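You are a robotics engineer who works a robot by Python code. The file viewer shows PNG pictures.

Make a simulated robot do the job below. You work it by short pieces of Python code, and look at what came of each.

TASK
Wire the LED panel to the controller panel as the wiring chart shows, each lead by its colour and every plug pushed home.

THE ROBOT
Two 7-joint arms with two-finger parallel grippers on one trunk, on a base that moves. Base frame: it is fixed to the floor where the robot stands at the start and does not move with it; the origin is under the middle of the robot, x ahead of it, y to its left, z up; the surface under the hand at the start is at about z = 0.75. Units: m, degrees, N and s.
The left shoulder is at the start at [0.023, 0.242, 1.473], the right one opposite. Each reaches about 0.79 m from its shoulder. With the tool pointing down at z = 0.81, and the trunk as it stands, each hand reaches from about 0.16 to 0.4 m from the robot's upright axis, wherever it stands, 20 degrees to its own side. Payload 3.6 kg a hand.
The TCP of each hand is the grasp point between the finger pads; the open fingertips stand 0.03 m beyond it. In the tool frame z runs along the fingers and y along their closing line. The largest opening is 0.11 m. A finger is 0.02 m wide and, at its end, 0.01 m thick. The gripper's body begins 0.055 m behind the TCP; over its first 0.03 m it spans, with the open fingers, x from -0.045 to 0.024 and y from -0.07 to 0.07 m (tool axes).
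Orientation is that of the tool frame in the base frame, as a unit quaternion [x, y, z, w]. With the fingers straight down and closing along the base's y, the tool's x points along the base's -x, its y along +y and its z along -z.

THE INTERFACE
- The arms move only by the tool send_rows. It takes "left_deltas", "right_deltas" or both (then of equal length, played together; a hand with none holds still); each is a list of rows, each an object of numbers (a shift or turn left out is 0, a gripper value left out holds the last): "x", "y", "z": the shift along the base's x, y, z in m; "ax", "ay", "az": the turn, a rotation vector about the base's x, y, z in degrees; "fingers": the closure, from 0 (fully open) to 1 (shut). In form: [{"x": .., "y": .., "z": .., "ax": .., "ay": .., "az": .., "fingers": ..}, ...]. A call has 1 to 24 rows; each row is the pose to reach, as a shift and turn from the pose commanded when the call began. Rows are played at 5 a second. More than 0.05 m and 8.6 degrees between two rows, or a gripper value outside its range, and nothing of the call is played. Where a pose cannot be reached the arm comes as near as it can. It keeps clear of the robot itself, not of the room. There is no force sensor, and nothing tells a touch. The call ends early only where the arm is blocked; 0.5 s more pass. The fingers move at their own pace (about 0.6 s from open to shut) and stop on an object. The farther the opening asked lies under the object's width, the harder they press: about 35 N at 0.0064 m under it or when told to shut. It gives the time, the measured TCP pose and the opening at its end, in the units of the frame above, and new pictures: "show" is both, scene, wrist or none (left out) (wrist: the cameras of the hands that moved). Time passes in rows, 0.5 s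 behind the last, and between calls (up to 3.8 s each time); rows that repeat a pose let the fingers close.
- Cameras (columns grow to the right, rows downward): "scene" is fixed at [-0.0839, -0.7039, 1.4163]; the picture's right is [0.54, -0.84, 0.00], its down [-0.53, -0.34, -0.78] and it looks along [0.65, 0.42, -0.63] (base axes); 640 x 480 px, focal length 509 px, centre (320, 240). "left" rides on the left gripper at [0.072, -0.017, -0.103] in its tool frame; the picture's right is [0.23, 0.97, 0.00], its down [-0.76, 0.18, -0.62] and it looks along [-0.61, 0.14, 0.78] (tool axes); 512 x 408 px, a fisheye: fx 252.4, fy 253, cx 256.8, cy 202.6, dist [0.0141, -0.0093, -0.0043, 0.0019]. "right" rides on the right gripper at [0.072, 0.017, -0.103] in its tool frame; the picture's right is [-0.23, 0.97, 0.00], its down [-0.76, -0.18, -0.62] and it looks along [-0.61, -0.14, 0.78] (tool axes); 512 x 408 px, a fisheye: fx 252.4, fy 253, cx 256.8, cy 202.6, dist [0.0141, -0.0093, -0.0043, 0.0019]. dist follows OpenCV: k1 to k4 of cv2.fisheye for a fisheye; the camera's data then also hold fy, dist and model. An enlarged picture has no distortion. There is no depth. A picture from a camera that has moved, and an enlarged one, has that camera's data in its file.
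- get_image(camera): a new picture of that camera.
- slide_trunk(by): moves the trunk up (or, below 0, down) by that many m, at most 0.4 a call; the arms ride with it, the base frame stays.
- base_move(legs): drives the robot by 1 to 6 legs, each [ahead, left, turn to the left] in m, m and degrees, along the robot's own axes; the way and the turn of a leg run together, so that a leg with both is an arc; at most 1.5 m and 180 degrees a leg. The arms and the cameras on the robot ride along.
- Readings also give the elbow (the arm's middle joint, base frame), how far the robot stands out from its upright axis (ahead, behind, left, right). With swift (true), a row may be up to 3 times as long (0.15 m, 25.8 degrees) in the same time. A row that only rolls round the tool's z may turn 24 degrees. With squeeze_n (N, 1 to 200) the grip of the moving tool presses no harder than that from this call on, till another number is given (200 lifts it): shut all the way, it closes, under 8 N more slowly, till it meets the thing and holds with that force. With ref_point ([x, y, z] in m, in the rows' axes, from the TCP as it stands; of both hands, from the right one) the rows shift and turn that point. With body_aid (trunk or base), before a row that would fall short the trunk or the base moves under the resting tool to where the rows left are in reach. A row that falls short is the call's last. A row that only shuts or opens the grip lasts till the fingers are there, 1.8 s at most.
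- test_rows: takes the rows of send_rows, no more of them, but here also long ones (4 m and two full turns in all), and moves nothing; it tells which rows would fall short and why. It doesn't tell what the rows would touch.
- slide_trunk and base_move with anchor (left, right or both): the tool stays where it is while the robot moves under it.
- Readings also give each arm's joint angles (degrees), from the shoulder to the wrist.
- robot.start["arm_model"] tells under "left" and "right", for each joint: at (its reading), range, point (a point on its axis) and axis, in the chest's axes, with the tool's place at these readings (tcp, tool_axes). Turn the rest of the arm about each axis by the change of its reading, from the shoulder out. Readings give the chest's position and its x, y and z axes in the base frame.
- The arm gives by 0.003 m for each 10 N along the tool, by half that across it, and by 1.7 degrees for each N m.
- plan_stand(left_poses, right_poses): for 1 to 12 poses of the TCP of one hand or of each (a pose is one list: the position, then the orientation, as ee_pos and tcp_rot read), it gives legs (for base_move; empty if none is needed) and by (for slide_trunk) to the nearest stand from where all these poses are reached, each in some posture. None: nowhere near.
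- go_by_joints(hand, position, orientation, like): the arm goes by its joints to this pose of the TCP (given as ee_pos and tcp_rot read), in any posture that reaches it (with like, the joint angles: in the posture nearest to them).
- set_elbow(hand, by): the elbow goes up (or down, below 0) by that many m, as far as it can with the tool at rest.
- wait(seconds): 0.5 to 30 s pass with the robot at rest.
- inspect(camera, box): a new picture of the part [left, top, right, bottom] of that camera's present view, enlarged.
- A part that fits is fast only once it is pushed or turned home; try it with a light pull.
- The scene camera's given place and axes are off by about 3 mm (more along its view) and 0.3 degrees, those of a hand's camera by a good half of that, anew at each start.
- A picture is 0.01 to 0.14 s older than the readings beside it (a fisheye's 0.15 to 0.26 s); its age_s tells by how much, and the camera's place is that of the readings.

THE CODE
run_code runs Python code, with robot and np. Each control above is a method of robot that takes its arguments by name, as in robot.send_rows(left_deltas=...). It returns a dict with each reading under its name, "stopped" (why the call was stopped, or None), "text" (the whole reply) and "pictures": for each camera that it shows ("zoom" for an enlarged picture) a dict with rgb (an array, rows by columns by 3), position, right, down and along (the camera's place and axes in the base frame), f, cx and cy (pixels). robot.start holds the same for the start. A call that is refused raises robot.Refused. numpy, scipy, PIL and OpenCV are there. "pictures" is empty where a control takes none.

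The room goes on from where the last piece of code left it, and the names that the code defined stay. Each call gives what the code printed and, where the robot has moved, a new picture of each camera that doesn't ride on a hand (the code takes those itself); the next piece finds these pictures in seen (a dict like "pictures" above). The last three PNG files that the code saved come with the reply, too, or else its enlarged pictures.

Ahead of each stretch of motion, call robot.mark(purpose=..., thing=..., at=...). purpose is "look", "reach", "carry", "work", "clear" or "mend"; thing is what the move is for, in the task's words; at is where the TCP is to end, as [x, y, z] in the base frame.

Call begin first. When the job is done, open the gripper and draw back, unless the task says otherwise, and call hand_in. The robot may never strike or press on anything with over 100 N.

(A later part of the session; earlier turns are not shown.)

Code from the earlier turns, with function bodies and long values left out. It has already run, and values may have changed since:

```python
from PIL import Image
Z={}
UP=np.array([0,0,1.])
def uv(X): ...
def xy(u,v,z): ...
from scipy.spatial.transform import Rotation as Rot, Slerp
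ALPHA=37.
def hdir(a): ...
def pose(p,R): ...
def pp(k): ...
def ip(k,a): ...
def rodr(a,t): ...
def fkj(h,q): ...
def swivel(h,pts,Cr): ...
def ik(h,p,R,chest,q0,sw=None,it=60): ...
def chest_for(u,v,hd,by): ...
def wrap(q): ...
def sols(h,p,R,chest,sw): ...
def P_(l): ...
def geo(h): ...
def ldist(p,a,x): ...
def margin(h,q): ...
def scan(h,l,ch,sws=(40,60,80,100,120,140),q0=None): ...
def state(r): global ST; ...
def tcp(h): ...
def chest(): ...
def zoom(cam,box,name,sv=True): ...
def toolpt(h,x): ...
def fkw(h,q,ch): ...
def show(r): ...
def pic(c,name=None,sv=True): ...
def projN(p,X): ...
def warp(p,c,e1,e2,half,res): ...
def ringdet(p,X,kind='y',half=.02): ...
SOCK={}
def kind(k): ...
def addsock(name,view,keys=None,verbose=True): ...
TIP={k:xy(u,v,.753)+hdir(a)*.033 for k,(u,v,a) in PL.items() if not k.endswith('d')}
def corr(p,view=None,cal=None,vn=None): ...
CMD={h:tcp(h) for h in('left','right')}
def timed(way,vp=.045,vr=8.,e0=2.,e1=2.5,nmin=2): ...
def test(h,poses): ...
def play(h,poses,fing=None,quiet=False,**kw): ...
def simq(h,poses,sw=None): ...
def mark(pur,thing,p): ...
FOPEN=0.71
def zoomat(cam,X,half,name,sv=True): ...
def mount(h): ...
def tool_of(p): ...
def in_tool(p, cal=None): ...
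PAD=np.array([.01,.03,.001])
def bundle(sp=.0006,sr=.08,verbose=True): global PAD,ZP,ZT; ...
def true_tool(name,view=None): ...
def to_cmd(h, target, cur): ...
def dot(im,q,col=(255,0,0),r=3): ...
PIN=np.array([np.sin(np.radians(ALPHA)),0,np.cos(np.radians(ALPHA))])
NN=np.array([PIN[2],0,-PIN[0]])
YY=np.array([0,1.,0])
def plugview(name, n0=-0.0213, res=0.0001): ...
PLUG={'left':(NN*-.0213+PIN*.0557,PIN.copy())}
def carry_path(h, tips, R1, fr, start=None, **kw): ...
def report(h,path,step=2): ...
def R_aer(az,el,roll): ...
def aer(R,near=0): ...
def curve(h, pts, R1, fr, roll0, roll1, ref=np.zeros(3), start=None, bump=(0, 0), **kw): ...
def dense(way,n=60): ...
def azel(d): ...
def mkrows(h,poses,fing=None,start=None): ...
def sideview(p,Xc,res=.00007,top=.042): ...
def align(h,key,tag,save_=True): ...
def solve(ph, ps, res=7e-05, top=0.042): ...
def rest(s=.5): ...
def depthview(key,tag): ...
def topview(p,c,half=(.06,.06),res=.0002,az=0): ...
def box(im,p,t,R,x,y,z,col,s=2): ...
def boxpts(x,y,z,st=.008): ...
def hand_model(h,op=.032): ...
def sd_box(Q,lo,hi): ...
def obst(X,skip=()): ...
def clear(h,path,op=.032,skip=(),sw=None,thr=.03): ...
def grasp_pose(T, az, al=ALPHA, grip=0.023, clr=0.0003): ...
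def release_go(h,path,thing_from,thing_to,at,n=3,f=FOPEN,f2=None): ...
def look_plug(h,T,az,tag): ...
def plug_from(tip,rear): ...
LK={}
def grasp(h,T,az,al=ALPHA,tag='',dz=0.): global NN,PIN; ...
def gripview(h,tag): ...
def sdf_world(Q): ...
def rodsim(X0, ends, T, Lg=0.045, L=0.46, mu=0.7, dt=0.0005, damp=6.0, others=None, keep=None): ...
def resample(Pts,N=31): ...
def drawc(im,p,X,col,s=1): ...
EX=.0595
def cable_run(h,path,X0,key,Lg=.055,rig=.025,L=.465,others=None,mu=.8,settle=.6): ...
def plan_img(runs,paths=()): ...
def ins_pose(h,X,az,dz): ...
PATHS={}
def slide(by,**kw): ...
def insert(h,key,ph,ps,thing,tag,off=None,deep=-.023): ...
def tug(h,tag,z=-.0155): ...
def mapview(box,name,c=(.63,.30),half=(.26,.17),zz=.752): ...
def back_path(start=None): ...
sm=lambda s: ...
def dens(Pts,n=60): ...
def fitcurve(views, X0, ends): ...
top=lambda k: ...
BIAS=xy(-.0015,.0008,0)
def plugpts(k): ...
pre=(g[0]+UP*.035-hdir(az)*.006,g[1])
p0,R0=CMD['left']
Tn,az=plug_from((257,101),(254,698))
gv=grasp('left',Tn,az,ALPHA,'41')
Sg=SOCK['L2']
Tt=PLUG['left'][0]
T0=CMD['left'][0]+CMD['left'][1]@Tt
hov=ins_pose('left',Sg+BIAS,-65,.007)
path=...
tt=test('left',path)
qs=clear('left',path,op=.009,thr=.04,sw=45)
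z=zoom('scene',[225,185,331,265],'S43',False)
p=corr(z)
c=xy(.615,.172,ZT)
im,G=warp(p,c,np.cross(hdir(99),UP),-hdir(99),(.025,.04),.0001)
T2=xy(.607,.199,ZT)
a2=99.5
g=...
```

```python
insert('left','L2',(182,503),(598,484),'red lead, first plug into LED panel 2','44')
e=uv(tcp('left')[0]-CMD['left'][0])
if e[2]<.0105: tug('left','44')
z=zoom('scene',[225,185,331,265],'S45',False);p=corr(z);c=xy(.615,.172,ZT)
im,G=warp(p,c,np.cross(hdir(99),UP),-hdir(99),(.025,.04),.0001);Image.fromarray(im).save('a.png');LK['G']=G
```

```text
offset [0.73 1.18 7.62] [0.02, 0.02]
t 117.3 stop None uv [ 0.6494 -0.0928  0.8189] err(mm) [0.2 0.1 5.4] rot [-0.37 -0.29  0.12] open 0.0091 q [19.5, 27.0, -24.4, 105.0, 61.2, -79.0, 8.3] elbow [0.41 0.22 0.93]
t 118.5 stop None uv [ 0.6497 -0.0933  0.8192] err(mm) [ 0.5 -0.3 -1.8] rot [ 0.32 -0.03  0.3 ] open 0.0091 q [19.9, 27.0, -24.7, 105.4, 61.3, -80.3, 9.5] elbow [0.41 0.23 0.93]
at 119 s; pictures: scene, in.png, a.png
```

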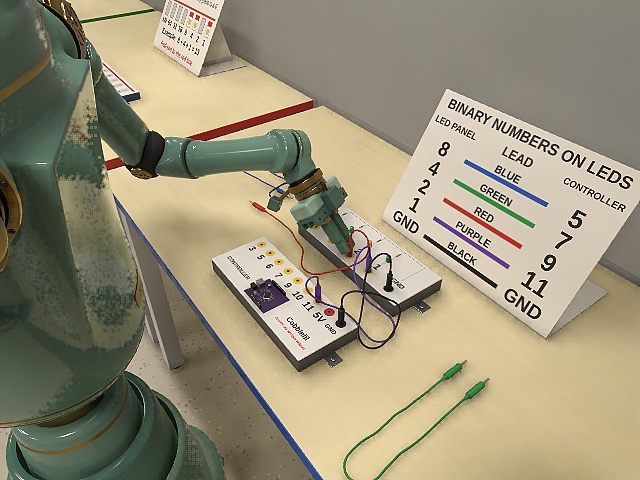

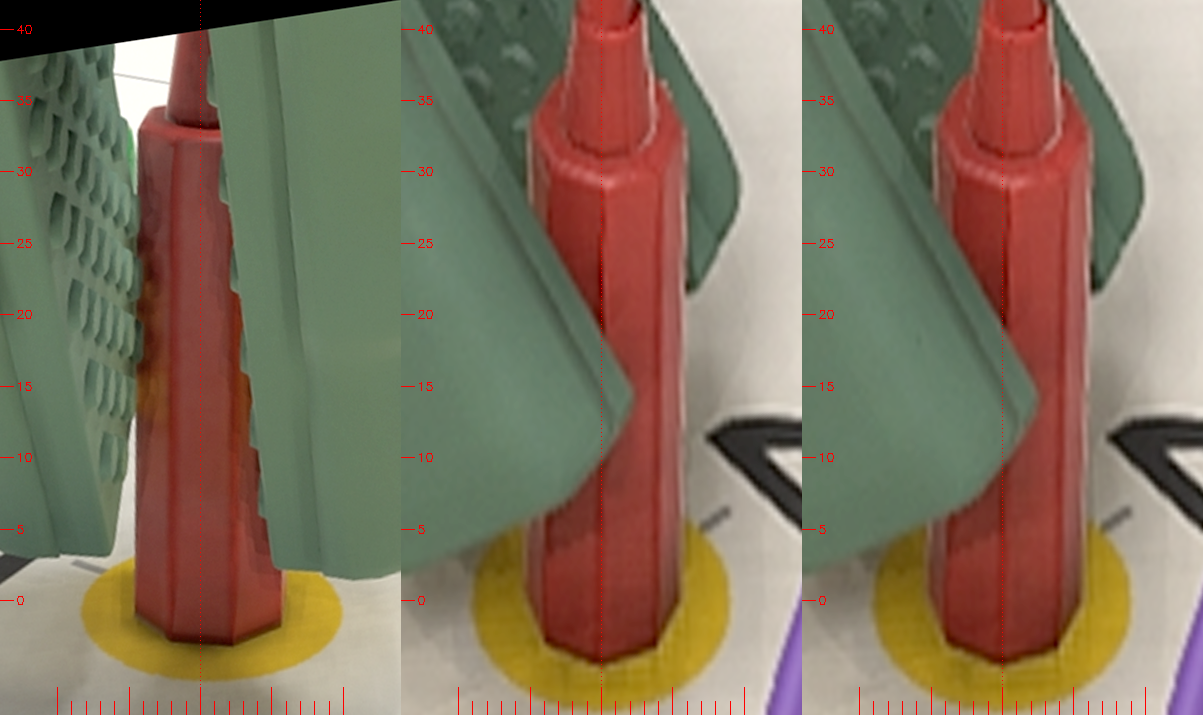

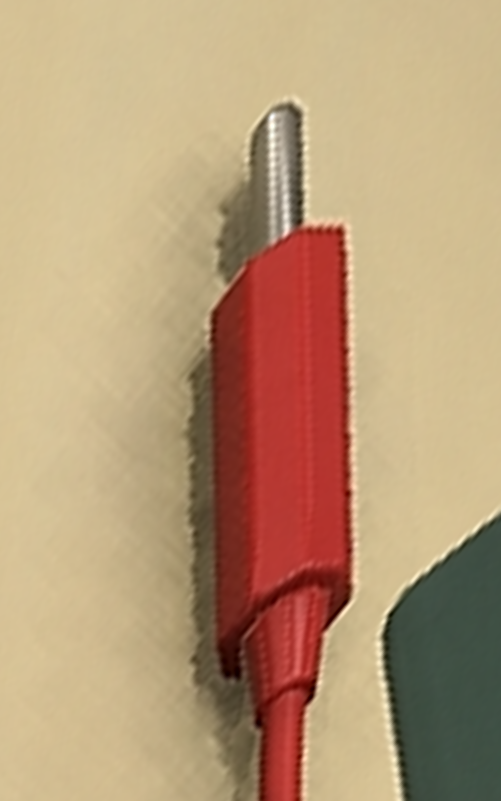

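```python
Tn,az=plug_from((277,108),(286,705));p0,R0=CMD['left']
for al,dz,bump in[(42,.03,(-15,-5)),(45,.03,(-10,0)),(45,.03,(0,8)),(47,.025,(0,12))]:
    g=grasp_pose(Tn,az,al);pre=(g[0]+UP*dz-hdir(az)*.004,g[1])
    path=curve('left',[p0-R0[:,2]*.045,xy(.64,.03,.87),xy(.625,.125,.84),pre[0]],pre[1],[0.0,.35,.85,1],-180,0,vr=8.4,vp=.042,bump=bump)
    tt=test('left',path+[g]);print(al,len(path),tt[:260])
```

```text
tip [0.6131 0.2013 0.754 ] az 99.9 len 0.0597
42 20 every row is in reach
45 18 every row is in reach
45 16 every row is in reach
47 15 every row is in reach
at 119 s; pictures: scene
```

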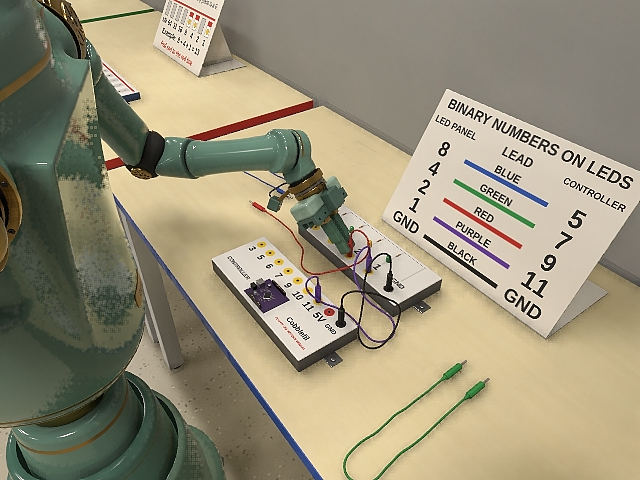

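```python
AL2=45.;g=grasp_pose(Tn,az,AL2);pre=(g[0]+UP*.03-hdir(az)*.004,g[1])
path=curve('left',[p0-R0[:,2]*.045,xy(.64,.03,.87),xy(.625,.125,.84),pre[0]],pre[1],[0.0,.35,.85,1],-180,0,vr=8.,vp=.04,bump=(0,8))
qs=clear('left',path+[g],thr=.05,sw=100);tt=test('left',path+[g]);print(tt)
if tt.startswith('every'):
    r=release_go('left',path,'red lead, first plug','red lead, second plug',g[0])
    look_plug('left',Tn,az,'46')
```

```text
clear: fing-table -0mm@17, fing-L2 9mm@0, fing-ledp 22mm@0, body-ledp 34mm@17, body-table 40mm@17, body-ctrl 47mm@17, neck-ledp 48mm@17, fing-L1 50mm@0 | min joint margin [ 88  67  38  16  49  29 107]
every row is in reach
t 123.2 stop None uv [0.6235 0.1432 0.8081] err(mm) [ 0.6 -1.8  0.5] rot [ 0.32 -0.05 -0.02] open 0.032 q [20.4, -1.6, 5.5, 91.0, 26.0, -164.8, -5.8] elbow [0.37 0.09 0.9 ]
at 124 s; pictures: scene, pl.png
```

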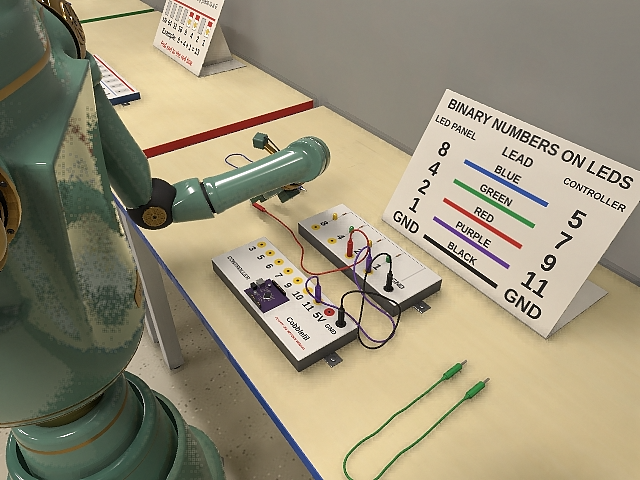

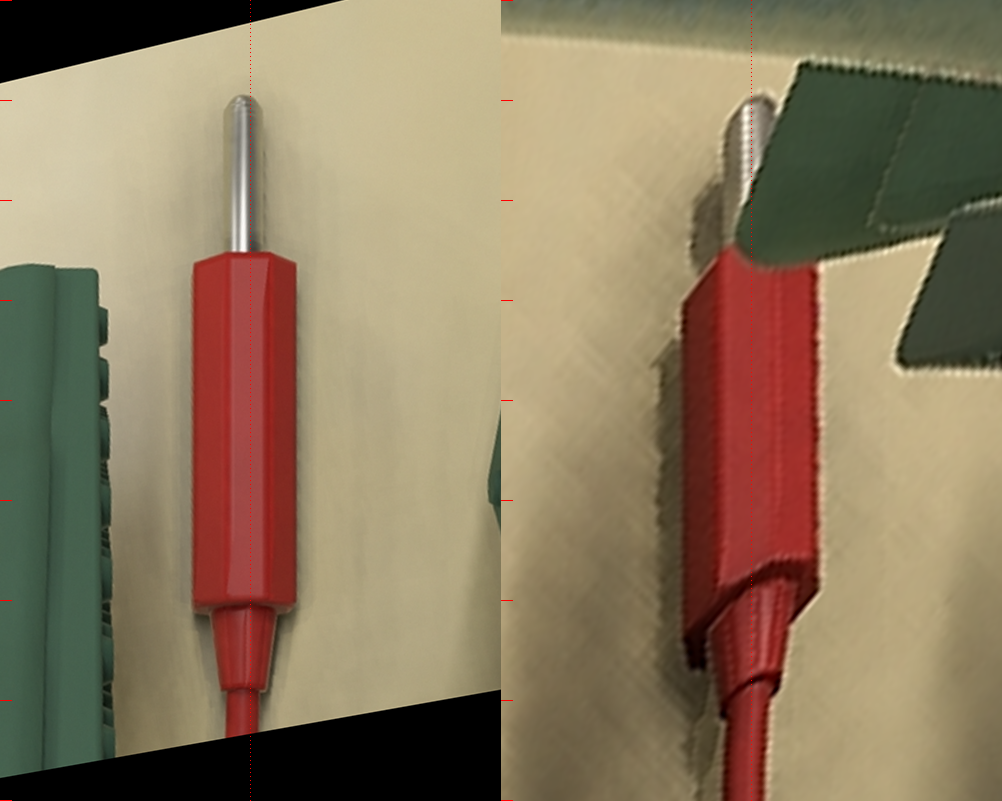

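```python
Tn,az=plug_from((243,95),(244,690))
gv=grasp('left',Tn,az,AL2,'47');Image.fromarray(gv).save('b.png')
Sg=SOCK['C9'];Tt=PLUG['left'][0];T0=CMD['left'][0]+CMD['left'][1]@Tt
hov=ins_pose('left',Sg+BIAS,-65,.007)
XR=resample([top('L2'),(.662,-.12,.85),(.665,-.15,.85),(.65,-.165,.82),(.615,-.14,.79),(.595,-.10,.757),(.61,-.04,.752),(.63,.03,.752),(.632,.08,.752),uv(T0-hdir(az)*EX)])[0]
runs=[]
for vv,zz in[(-.22,.93),(-.28,.92),(-.34,.91)]:
    path=curve('left',[T0+xy(.005,-.008,.025),xy(.66,.08,.835),xy(.62,-.07,.89),xy(.57,vv+.05,zz),xy(.55,vv,zz),xy(.541,-.16,.885),Sg+BIAS+xy(0,-.003,.055),Sg+BIAS+UP*.007],hov[1],[0.05,.42,.78,.97,1,1,1,1],0,-180,ref=Tt,vr=8.4,bump=(-12,-2),e1=3.5);PATHS[vv]=path
    tt=test('left',path);print(vv,len(path),tt[:200]);qs=clear('left',path,op=.009,thr=.045,sw=35)
    for Lg in(.05,.08): runs.append(cable_run('left',path,XR,'L2',Lg=Lg,others=np.vstack([plugpts(k) for k in('L1','C11','LG','CG')]))[0])
Image.fromarray(plan_img(runs)).save('a.png')
```

```text
tip [0.6123 0.2016 0.754 ] az 100.0 len 0.0595
t 125.3 stop None uv [0.6221 0.1481 0.7776] err(mm) [ 1.8 -3.1  0.1] rot [ 0.27  0.18 -0.22] open 0.0091 q [19.3, -1.4, 6.4, 86.8, 16.3, -151.5, -14.1] elbow [0.37 0.1  0.9 ]
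tip p,n 0.053142135623730956 -0.023584271247461874
-0.22 24 every row is in reach
  clear: fing-table 11mm@0, fing-ctrl 29mm@23, body-ledp 42mm@0 | min joint margin [ 66  44 104   4  93  -7 118]
-0.28 26 every row is in reach
  clear: fing-table 11mm@0, fing-ctrl 29mm@25, body-ledp 42mm@0 | min joint margin [ 66  37  97   4  93  -6 117]
-0.34 28 every row is in reach
  clear: fing-table 11mm@0, fing-ctrl 29mm@27, body-ledp 42mm@0 | min joint margin [ 66  30  92   4  93  -7 118]
at 125 s; pictures: scene, b.png, a.png
```

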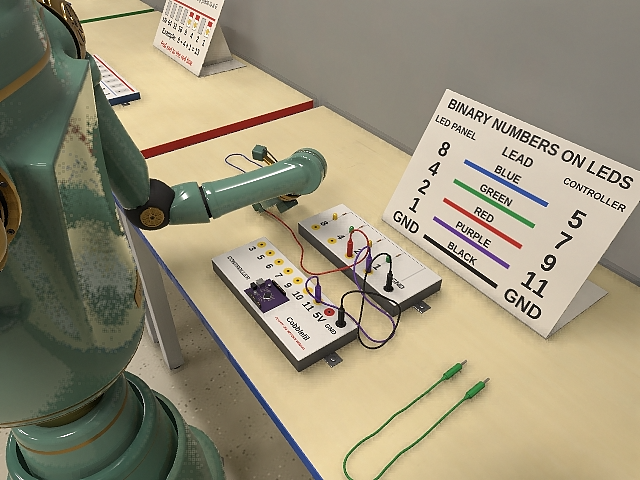

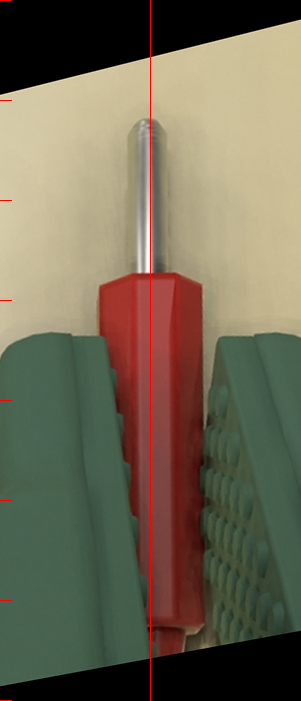

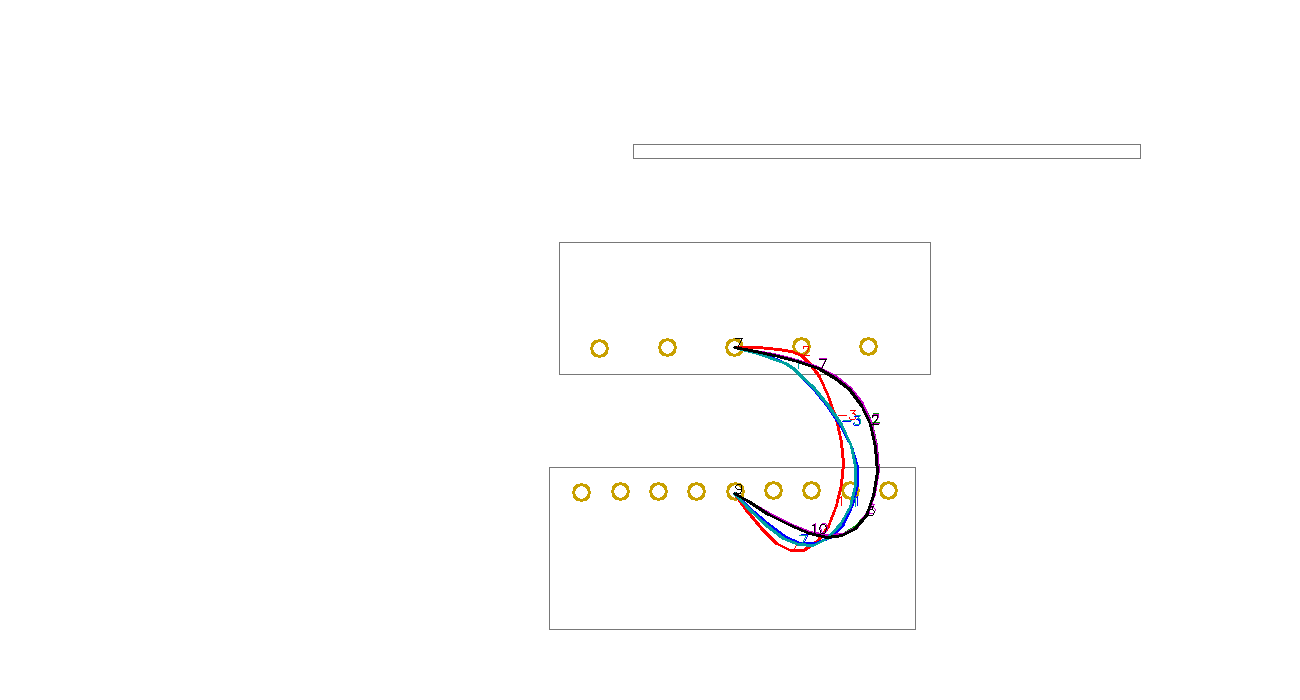

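```python
PLUG['left']=(NN*-.0236+PIN*.0532+YY*0,PIN.copy());Tt=PLUG['left'][0];hov=ins_pose('left',Sg+BIAS,-65,.007)
path=curve('left',[T0+xy(.005,-.008,.022),xy(.67,.08,.83),xy(.63,-.07,.885),xy(.57,-.23,.915),xy(.55,-.30,.915)],hov[1],[0.06,.42,.78,.97,1],0,-180,ref=Tt,vr=8.4,bump=(-12,-2),e1=2)
tt=test('left',path);print(len(path),tt)
if tt.startswith('every'):
    mark('carry','red lead, second plug to controller 9',hov[0])
    r=play('left',path);zoom('scene',[270,190,470,380],'S48');pic('left','L48')
```

```text
20 every row is in reach
t 129.7 stop None uv [ 0.5408 -0.2803  0.9685] err(mm) [ 0.7 -1.7  0.3] rot [-0.17 -0.07 -0.  ] open 0.0091 q [25.2, -9.7, -32.8, 115.8, 42.8, -110.4, 31.1] elbow [0.36 0.03 0.92]
at 130 s; pictures: scene, S48.png, L48.png
```

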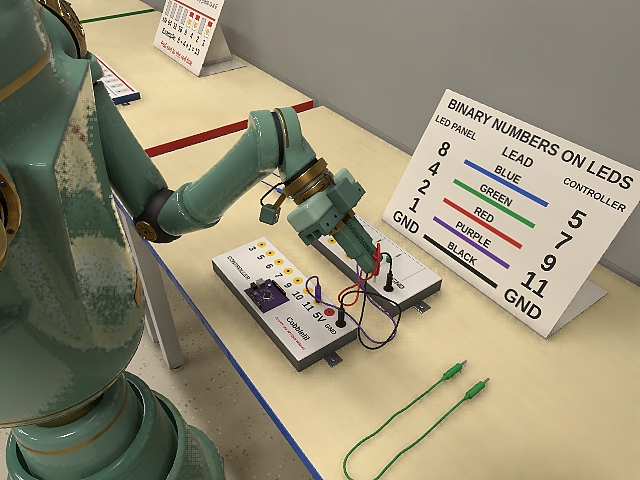

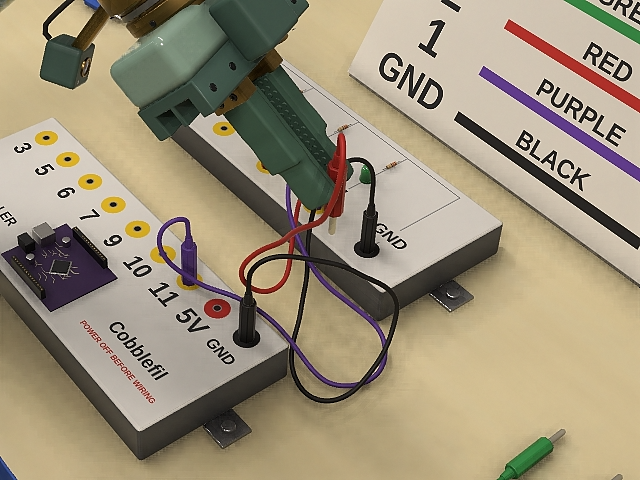

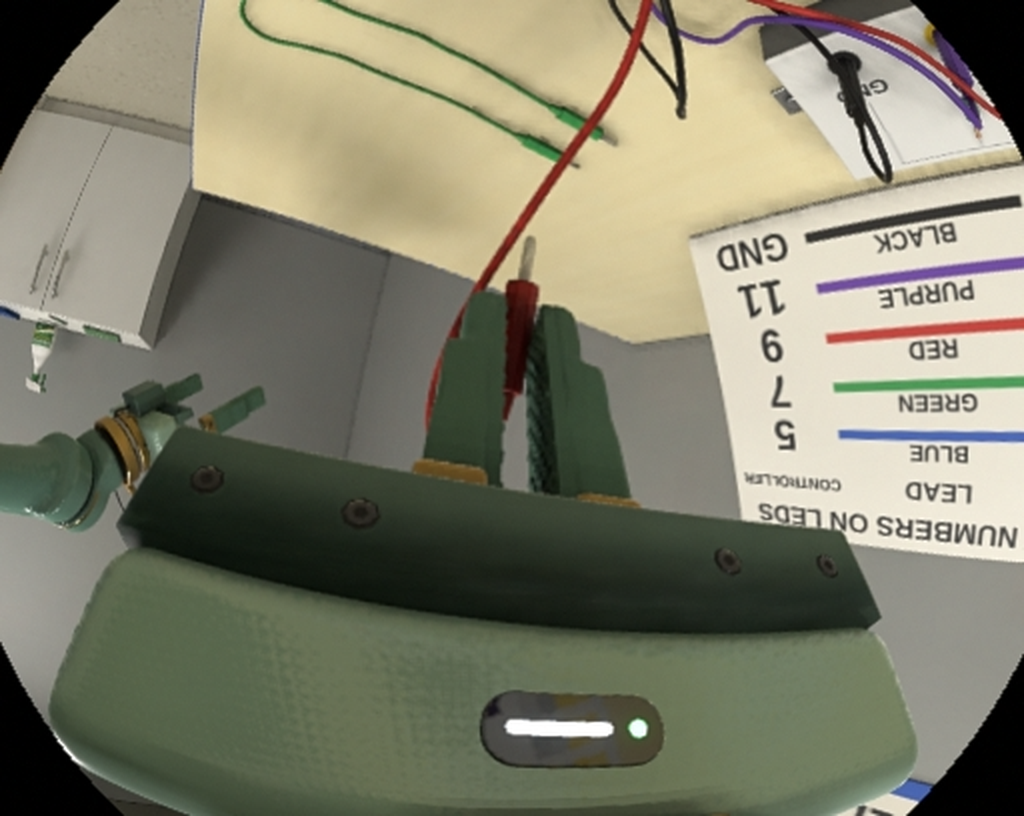

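```python
path=curve('left',[xy(.543,-.17,.885),Sg+BIAS+xy(0,-.003,.058),Sg+BIAS+UP*.007],hov[1],[1,1,1],-180,-180,ref=Tt,vp=.036,e1=3.5)
tt=test('left',path);print(len(path),tt);qs=clear('left',path,op=.009,thr=.055)
if tt.startswith('every'):
    r=play('left',path);rest();align('left','C9','49');zoom('scene',[260,200,460,370],'S49b')
```

```text
10 every row is in reach
  clear: fing-ctrl 29mm@9, fing-C11 51mm@9 | min joint margin [ 57  15 115   6 108  49 141]
t 132.0 stop None uv [ 0.5314 -0.0929  0.8418] err(mm) [ 2.3 -2.5  0.1] rot [-0.21 -0.17  0.03] open 0.0091 q [-6.1, 15.1, -14.7, 129.0, 49.6, -80.9, 2.9] elbow [0.27 0.22 0.9 ]
ring (np.float64(9.05), np.float64(0.05), array([ 1.02, -3.03,  0.  ]))
predicted tip offset uv mm [-0.52  2.02  9.1 ] axis [ 0.0025 -0.0033 -1.    ] lateral hand/scene [-0.62, -1.52]
at 132 s; pictures: scene, al.png, S49b.png
```

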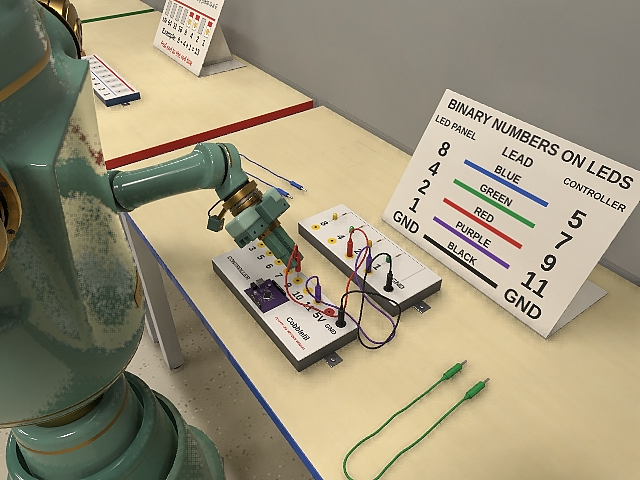

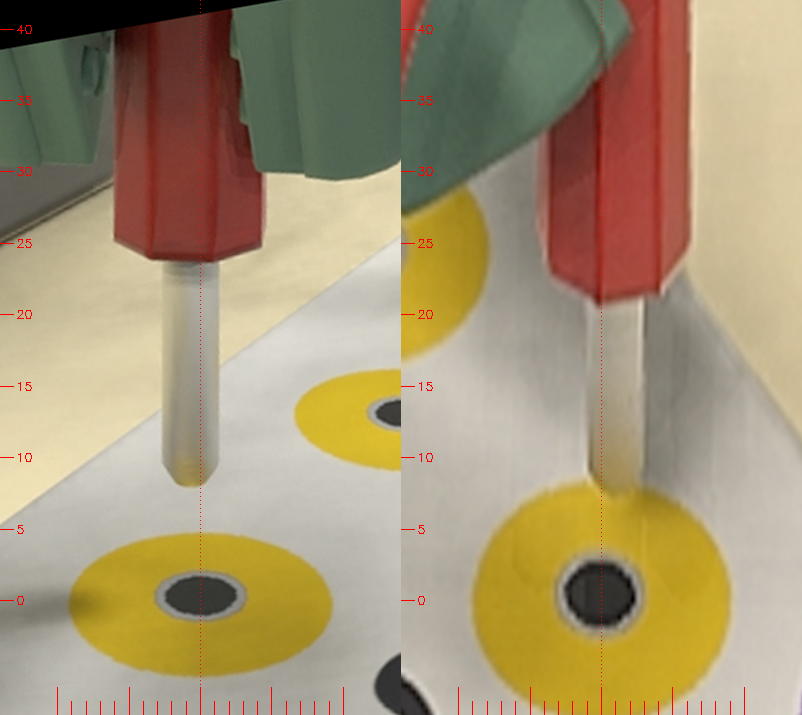

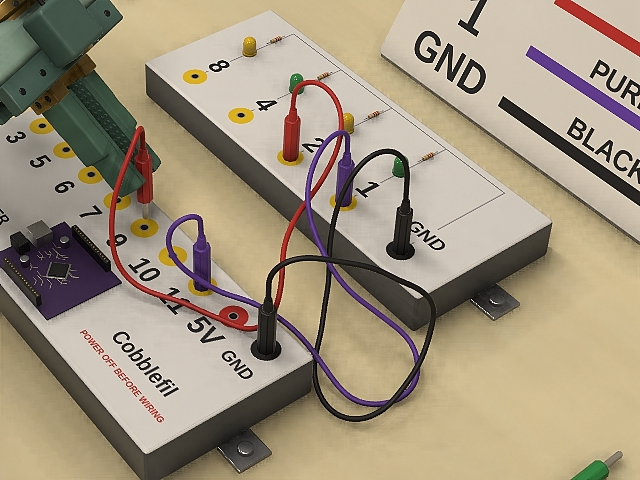

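```python
insert('left','C9',(190,486),(616,495),'red lead, second plug into controller 9','50')
e=uv(tcp('left')[0]-CMD['left'][0])
if e[2]<.0105: tug('left','50')
```

```text
offset [ 1.03 -0.34  7.86] [0.01, 0.01]
t 134.8 stop None uv [ 0.5286 -0.091   0.8166] err(mm) [ 0.5 -0.9  5.7] rot [-0.88 -0.64  0.27] open 0.0091 q [-8.2, 14.7, -14.7, 124.7, 47.4, -73.3, -2.9] elbow [0.26 0.23 0.9 ]
t 135.4 stop None uv [ 0.5304 -0.0924  0.8184] err(mm) [ 2.2 -2.2  0. ] rot [-0.17 -0.07 -0.  ] open 0.0091 q [-7.7, 14.7, -14.9, 125.1, 47.6, -75.1, -1.6] elbow [0.26 0.23 0.9 ]
at 135 s; pictures: scene, in.png
```

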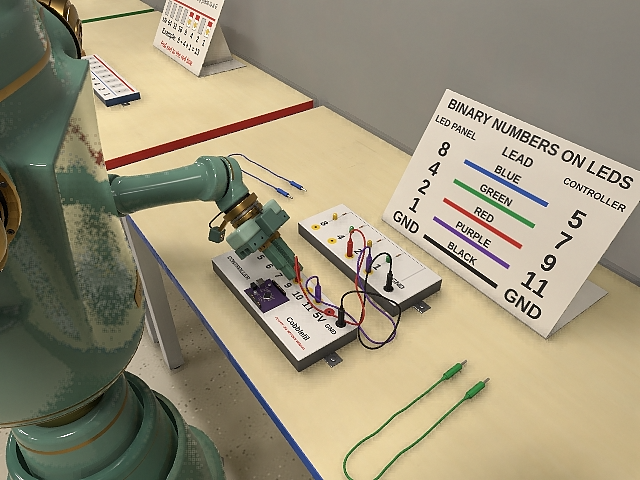

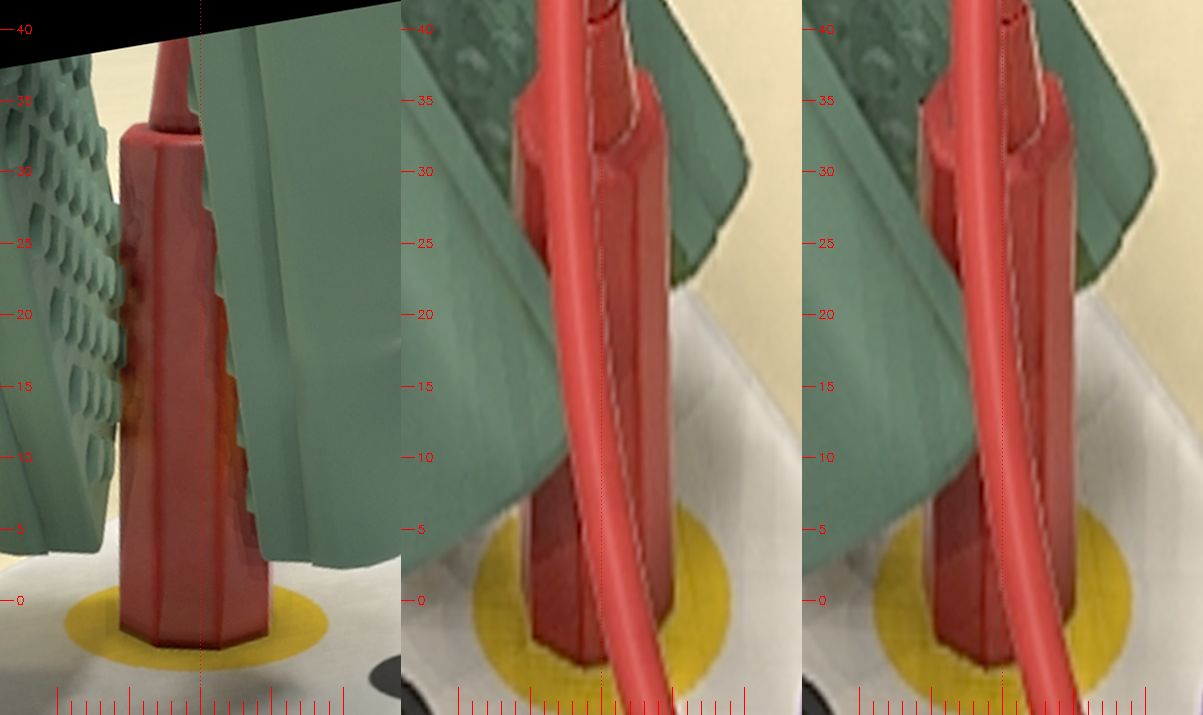

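```python
ch=chest();print(ST['right_joint angles'],uv(tcp('right')[0]),aer(tcp('right')[1]),'shoulder',uv(fkw('right',ST['right_joint angles'],ch)[2][1]))
PINs=np.array([np.sin(np.radians(37)),0,np.cos(np.radians(37))]);NNs=np.array([PINs[2],0,-PINs[0]])
PLUG['right']=(NNs*-.0213+PINs*.0556,PINs)
tg={'grn1':grasp_pose(TIP['grn1'],2),'grn2':grasp_pose(TIP['grn2'],2),'d-42':grasp_pose(xy(.65,-.425,ZT),-42,42),'d-70':grasp_pose(xy(.62,-.42,ZT),-70,45)}
for k in('C7','L4'):
    for a in(10,-15,-35): tg[k+' '+str(a)]=ins_pose('right',SOCK[k],a,.0)
for k,g in tg.items():
    o=[]
    for sw in(-15,10,35,60):
        q,e,el,s=ik('right',*g,ch,[30,10,-30,80,40,-60,100],sw);q=wrap(q);o.append((sw,q.round(0).astype(int)[[1,4,5,6]].tolist(),uv(el).round(2).tolist()) if e<1e-3 else (sw,None))
    print(k,o)
mapview([330,290,540,480],'S51',c=(.56,-.36),half=(.2,.2));None
```

```text
[41.4, 74.3, -43.3, 95.8, 46.5, -45.0, -113.5] [ 0.4644 -0.7611  0.9757] [-35.9698  34.1876   2.3774] shoulder [ 0.1002 -0.3094  1.2008]
grn1 [(-15, [-11, 33, -55, 156], [0.2, -0.29, 0.91]), (10, [5, 33, -48, 177], [0.18, -0.36, 0.9]), (35, [19, 29, -41, -159], [0.18, -0.44, 0.93]), (60, [30, 21, -36, -131], [0.2, -0.49, 0.97])]
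grn2 [(-15, [-9, 39, -57, 149], [0.22, -0.31, 0.91]), (10, [6, 41, -49, 167], [0.19, -0.38, 0.91]), (35, [20, 39, -40, -172], [0.18, -0.44, 0.93]), (60, [31, 31, -31, -145], [0.2, -0.5, 0.97])]
d-42 [(-15, [-15, -25, -65, -119], [0.22, -0.26, 0.91]), (10, [-1, -10, -77, -100], [0.22, -0.33, 0.91]), (35, [10, 7, -86, -81], [0.24, -0.4, 0.93]), (60, [17, 23, -90, -63], [0.27, -0.45, 0.98])]
d-70 [(-15, [-21, -29, -90, -77], [0.27, -0.25, 0.94]), (10, [-10, -4, -103, -62], [0.27, -0.31, 0.94]), (35, [-1, 21, -111, -46], [0.29, -0.36, 0.96]), (60, [4, 43, -113, -32], [0.32, -0.39, 0.99])]
C7 10 [(-15, [-17, 6, -90, 37], [0.15, -0.21, 0.91]), (10, [-6, 20, -97, 60], [0.2, -0.29, 0.9]), (35, [1, 33, -99, 80], [0.26, -0.35, 0.94]), (60, [2, 43, -95, 99], [0.32, -0.38, 0.99])]
C7 -15 [(-15, [-22, -9, -98, 71], [0.17, -0.19, 0.92]), (10, [-13, 13, -111, 93], [0.22, -0.25, 0.92]), (35, [-9, 35, -118, 115], [0.28, -0.3, 0.95]), (60, [-9, 52, -116, 132], [0.34, -0.33, 1.0])]
C7 -35 [(-15, [-29, -13, -109, 98], [0.19, -0.16, 0.94]), (10, [-21, 15, -124, 119], [0.24, -0.22, 0.94]), (35, [-18, 43, -132, 141], [0.3, -0.26, 0.96]), (60, [-18, 64, -129, 156], [0.35, -0.28, 1.01])]
L4 10 [(-15, [-31, 1, -76, 32], [0.26, -0.18, 0.96]), (10, [-22, 17, -80, 49], [0.29, -0.24, 0.96]), (35, [-15, 31, -80, 64], [0.32, -0.28, 0.98]), (60, [-12, 43, -75, 78], [0.36, -0.31, 1.02])]
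L4 -15 [(-15, [-38, -16, -81, 69], [0.27, -0.16, 0.99]), (10, [-31, 5, -89, 82], [0.3, -0.2, 0.99]), (35, [-26, 25, -92, 96], [0.33, -0.23, 1.0]), (60, [-24, 43, -90, 107], [0.36, -0.25, 1.04])]
L4 -35 [(-15, [-48, -26, -84, 101], [0.32, -0.14, 1.05]), (10, [-44, -1, -89, 107], [0.33, -0.15, 1.05]), (35, [-41, 23, -91, 114], [0.34, -0.16, 1.06]), (60, [-40, 45, -91, 120], [0.35, -0.17, 1.07])]
at 135 s; pictures: map.png
```

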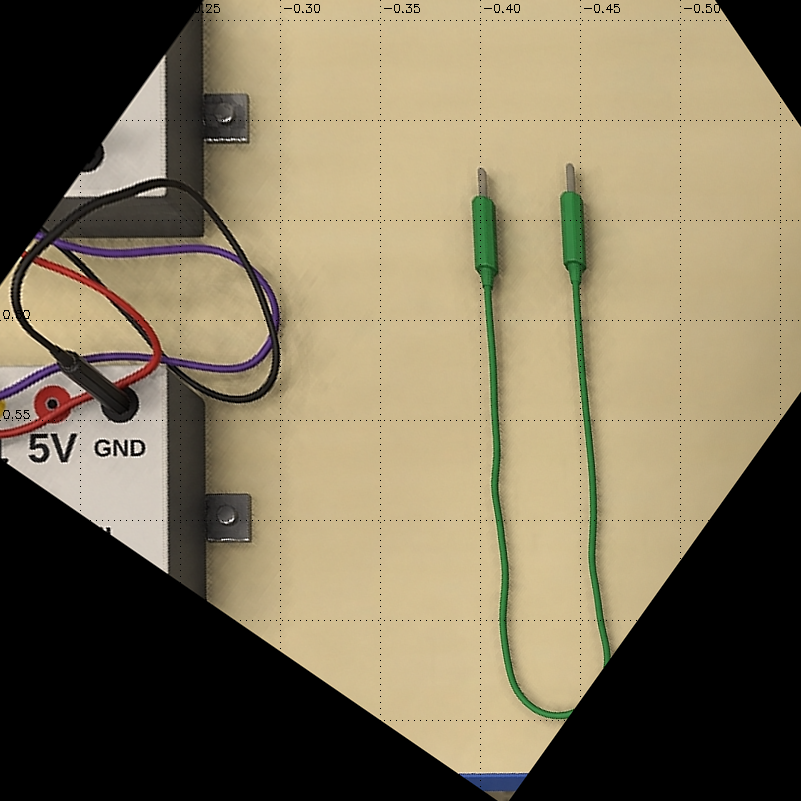

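```python
Tb=xy(.7005,.152,ZT);azb=-80.3
g=grasp_pose(Tb,azb);pre=(g[0]+UP*.04-hdir(azb)*.006,g[1]);p0,R0=CMD['left']
path=curve('left',[p0-R0[:,2]*.05+UP*.004,xy(.61,.06,.885),xy(.675,.185,.855),pre[0]],pre[1],[0.02,.42,.88,1],-180,-360,vr=8.4,vp=.042)
tt=test('left',path+[g]);print(len(path),tt)
for sw in(25,55):
    qs=clear('left',path+[g],thr=.04,sw=sw);print(qs[::3].astype(int).tolist())
if tt.startswith('every'):
    r=release_go('left',path,'red lead, second plug','blue lead, first plug',g[0])
    zoom('scene',[250,200,450,370],'S52b');look_plug('left',Tb,azb,'52')
```

```text
24 every row is in reach
  clear: fing-table -0mm@24, fing-ctrl 9mm@0, fing-C9 10mm@0, body-table 27mm@24 | min joint margin [ 51  39 112   6  48  44  42]
[[-7, 23, -19, 128, 47, -73, 7], [-15, 19, -2, 138, 63, -84, 18], [-11, 16, 12, 133, 81, -96, 35], [-4, 18, 21, 123, 94, -103, 55], [0, 20, 27, 115, 103, -109, 75], [2, 22, 32, 106, 109, -114, 95], [6, 25, 34, 95, 114, -119, 113], [10, 28, 35, 79, 116, -120, 128], [14, 28, 32, 65, 110, -114, 120]]
  clear: fing-table -0mm@24, fing-ctrl 9mm@0, fing-C9 10mm@0, body-table 27mm@24 | min joint margin [ 52  65 104   6  38  70  53]
[[9, 45, -43, 128, 37, -59, 33], [-9, 46, -19, 138, 52, -63, 36], [-14, 42, -1, 133, 73, -67, 43], [-11, 42, 8, 123, 90, -71, 54], [-10, 42, 15, 115, 102, -76, 69], [-9, 43, 18, 106, 112, -82, 85], [-6, 44, 20, 95, 119, -88, 101], [0, 45, 17, 79, 125, -93, 116], [7, 43, 10, 65, 125, -91, 111]]
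t 141.5 stop None uv [0.6905 0.2135 0.8155] err(mm) [0.4 0.8 0.1] rot [-0.13 -0.02 -0.1 ] open 0.0323 q [2.1, 48.3, 10.5, 72.8, 129.7, -89.1, 116.1] elbow [0.38 0.35 1.  ]
at 142 s; pictures: scene, S52b.png, pl.png
```

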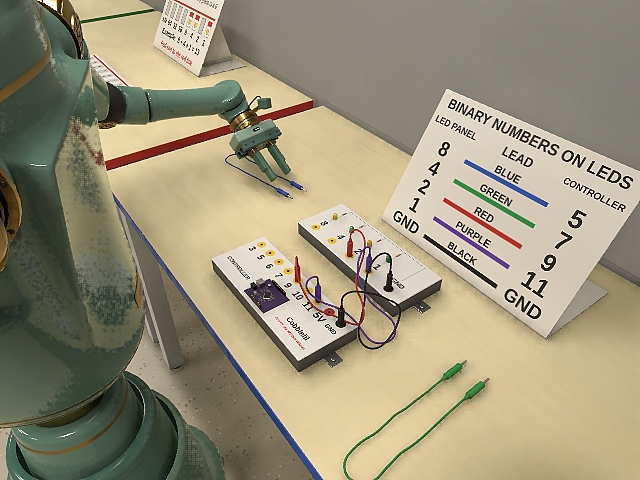

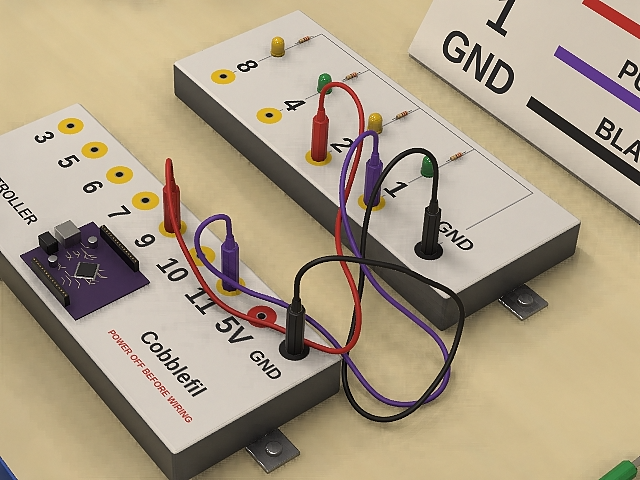

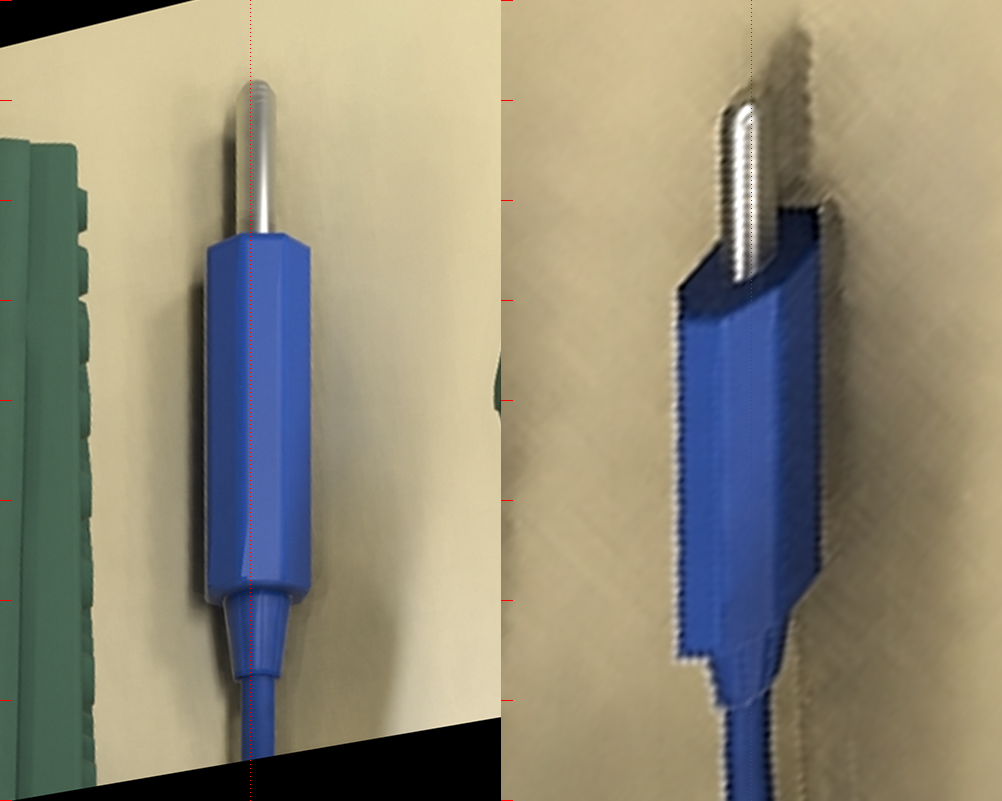

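```python
LKB=dict(LK)
ch=chest();Tg=xy(.6765,-.4445,ZT);azg=2.8
g=grasp_pose(Tg,azg);pre=(g[0]+UP*.06-hdir(azg)*.008,g[1])
for sw in(-20,-10,0,10):
    q,e,el,s=ik('right',*pre,ch,[20,0,0,80,40,-53,155],sw);q2=ik('right',*g,ch,q,sw)[0];print(sw,q.round(0),q2.round(0),uv(el).round(2))
qG=ik('right',*pre,ch,[20,0,0,80,40,-53,155],-8)[0];q0=np.array(ST['right_joint angles']);M=hand_model('right',.11)
for s in np.linspace(0,1,9):
    p,R,pt=fkw('right',q0+(qG-q0)*s,ch);X=p+np.vstack(list(M.values()))@R.T
    print(round(s,2),uv(p).round(2),aer(R).round(0),{k:round(v.min(),3) for k,v in obst(X).items() if v.min()<.12},uv(pt[3]).round(2))
```

```text
-20 [ 23. -14.  14.  91.  38. -73. 155.] [ 24. -12.  15.  78.  39. -60. 145.] [ 0.23 -0.29  0.91]
-10 [ 22.  -7.   7.  91.  40. -70. 162.] [ 23.  -6.   7.  78.  40. -57. 152.] [ 0.21 -0.32  0.91]
0 [ 22.  -0.  -0.  91.  42. -67. 169.] [ 23.  -0.  -1.  78.  41. -53. 159.] [ 0.2  -0.35  0.9 ]
10 [ 22.   7.  -8.  91.  43. -63. 176.] [ 23.   6.  -9.  78.  42. -50. 166.] [ 0.19 -0.38  0.91]
0.0 [ 0.46 -0.76  0.98] [-36.  34.   2.] {} [ 0.06 -0.61  1.13]
0.12 [ 0.51 -0.72  0.96] [-29.  34.  45.] {} [ 0.09 -0.6   1.08]
0.25 [ 0.55 -0.67  0.95] [-24.  33.  88.] {} [ 0.11 -0.58  1.04]
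0.38 [ 0.57 -0.63  0.94] [-19.  33. 132.] {} [ 0.14 -0.55  1.  ]
0.5 [ 0.59 -0.6   0.92] [-15.  33. 176.] {} [ 0.16 -0.52  0.97]
0.62 [ 0.61 -0.56  0.9 ] [ -11.   33. -139.] {'table': np.float64(0.097)} [ 0.17 -0.47  0.94]
0.75 [ 0.61 -0.53  0.88] [ -7.  34. -93.] {'table': np.float64(0.064)} [ 0.19 -0.43  0.92]
0.88 [ 0.62 -0.49  0.86] [ -2.  36. -47.] {'table': np.float64(0.05)} [ 0.2  -0.38  0.91]
1.0 [ 0.61 -0.45  0.84] [ 3. 37.  0.] {'table': np.float64(0.06), 'ledp': np.float64(0.111)} [ 0.21 -0.32  0.91]
at 142 s; pictures: none, as the robot has not moved
```

```python
pre=(g[0]+UP*.04-hdir(azg)*.006,g[1])
print('cmd-read',uv(CMD['right'][0]-tcp('right')[0]))
pr=pic('right',None,False);tt_=tool_of(pr);print('cam-read',uv(tt_[0]-tcp('right')[0]))
CMD['right']=((CMD['right'][0]+tcp('right')[0]+tt_[0])/3,Rot.from_matrix([CMD['right'][1],tcp('right')[1],tt_[1]]).mean().as_matrix())
path=curve('right',[xy(.59,-.50,.87),pre[0]],pre[1],[.85,1],0,0,vp=.042,e1=3)
tt=test('right',path+[g]);print(len(path),tt);qs=clear('right',path+[g],thr=.05);print(qs[::2].astype(int).tolist())
if tt.startswith('every'):
    mark('reach','green lead, first plug',g[0]);r=play('right',path,FOPEN);rest()
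    look_plug('right',Tg,azg,'53');pic('right','R53');zoomat('right',toolpt('right',[0,0,.02]),45,'R53_f')
```

```text
cmd-read [-0.0014 -0.0001 -0.0021]
cam-read [-0.001  -0.0011 -0.0004]
12 every row is in reach
  clear: fing-table -0mm@12, body-table 27mm@12 | min joint margin [109  59  61  40 118 117  59]
[[43, 74, -45, 97, 46, -46, -113], [49, 71, -55, 103, 43, -47, -110], [55, 65, -65, 104, 38, -46, -109], [59, 58, -74, 102, 33, -43, -110], [61, 49, -81, 96, 28, -37, -112], [61, 42, -85, 88, 22, -32, -111], [58, 36, -86, 78, 14, -25, -108]]
t 145.4 stop None uv [ 0.6151 -0.4462  0.8157] err(mm) [0.1 1.3 0.3] rot [ 0.17  0.06 -0.09] open 0.0322 q [44.9, 37.6, -61.9, 87.4, 32.5, -36.5, -135.5] elbow [ 0.19 -0.53  1.  ]
at 146 s; pictures: scene, pl.png, R53.png, R53_f.png
```

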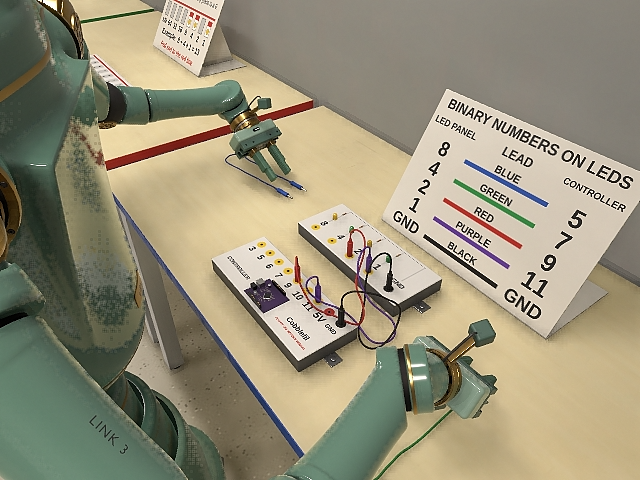

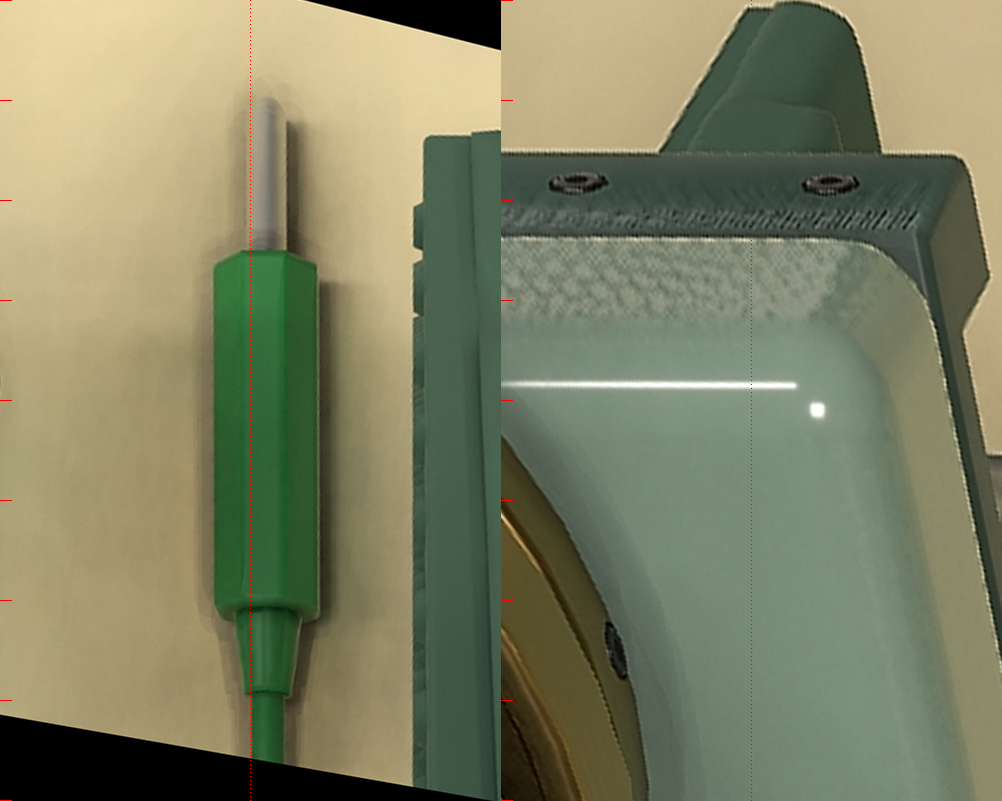

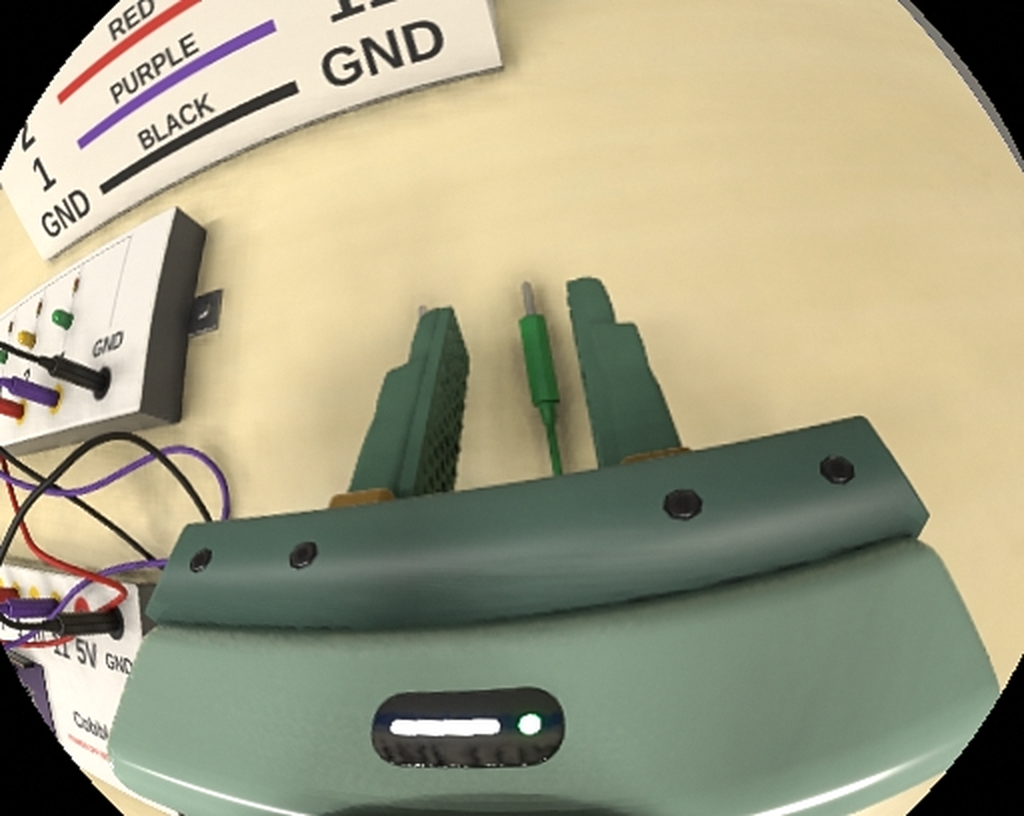

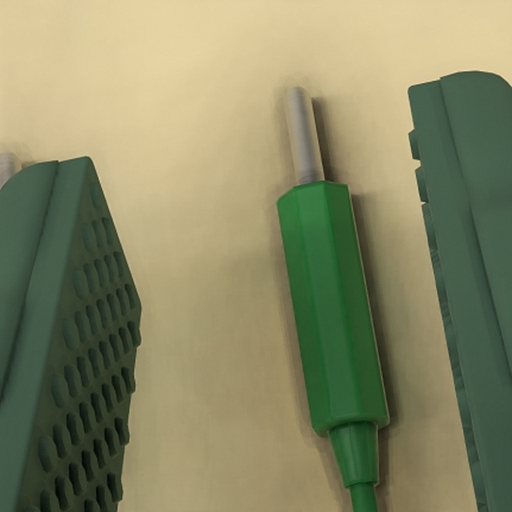

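```python
p=in_tool(Z['R53_f'])
for s,c,px in[(-1,1,(90,156)),(-1,-1,(141,303)),(1,1,(408,86))]:
    print(projN(p,np.array([PAD[0]*c,s*(.0322/2+PAD[2]),PAD[1]])).round(1),px)
Tn,az=plug_from((265,96),(269,695))
gv=grasp('right',Tn,az,ALPHA,'54');Image.fromarray(gv).save('a.png')
```

```text
[ 89.1 156.7] (90, 156)
[140.3 306.3] (141, 303)
[407.3  88.4] (408, 86)
tip [ 0.677 -0.446  0.754] az 3.2 len 0.0599
t 147.7 stop None uv [ 0.619  -0.448   0.7766] err(mm) [-2.1  0.8  1.6] rot [ 0.14 -0.29 -0.35] open 0.0092 q [43.8, 33.8, -63.4, 78.1, 28.1, -28.1, -138.3] elbow [ 0.2  -0.52  0.99]
tip p,n 0.05559321175683187 -0.021340805795034386
at 148 s; pictures: scene, a.png
```

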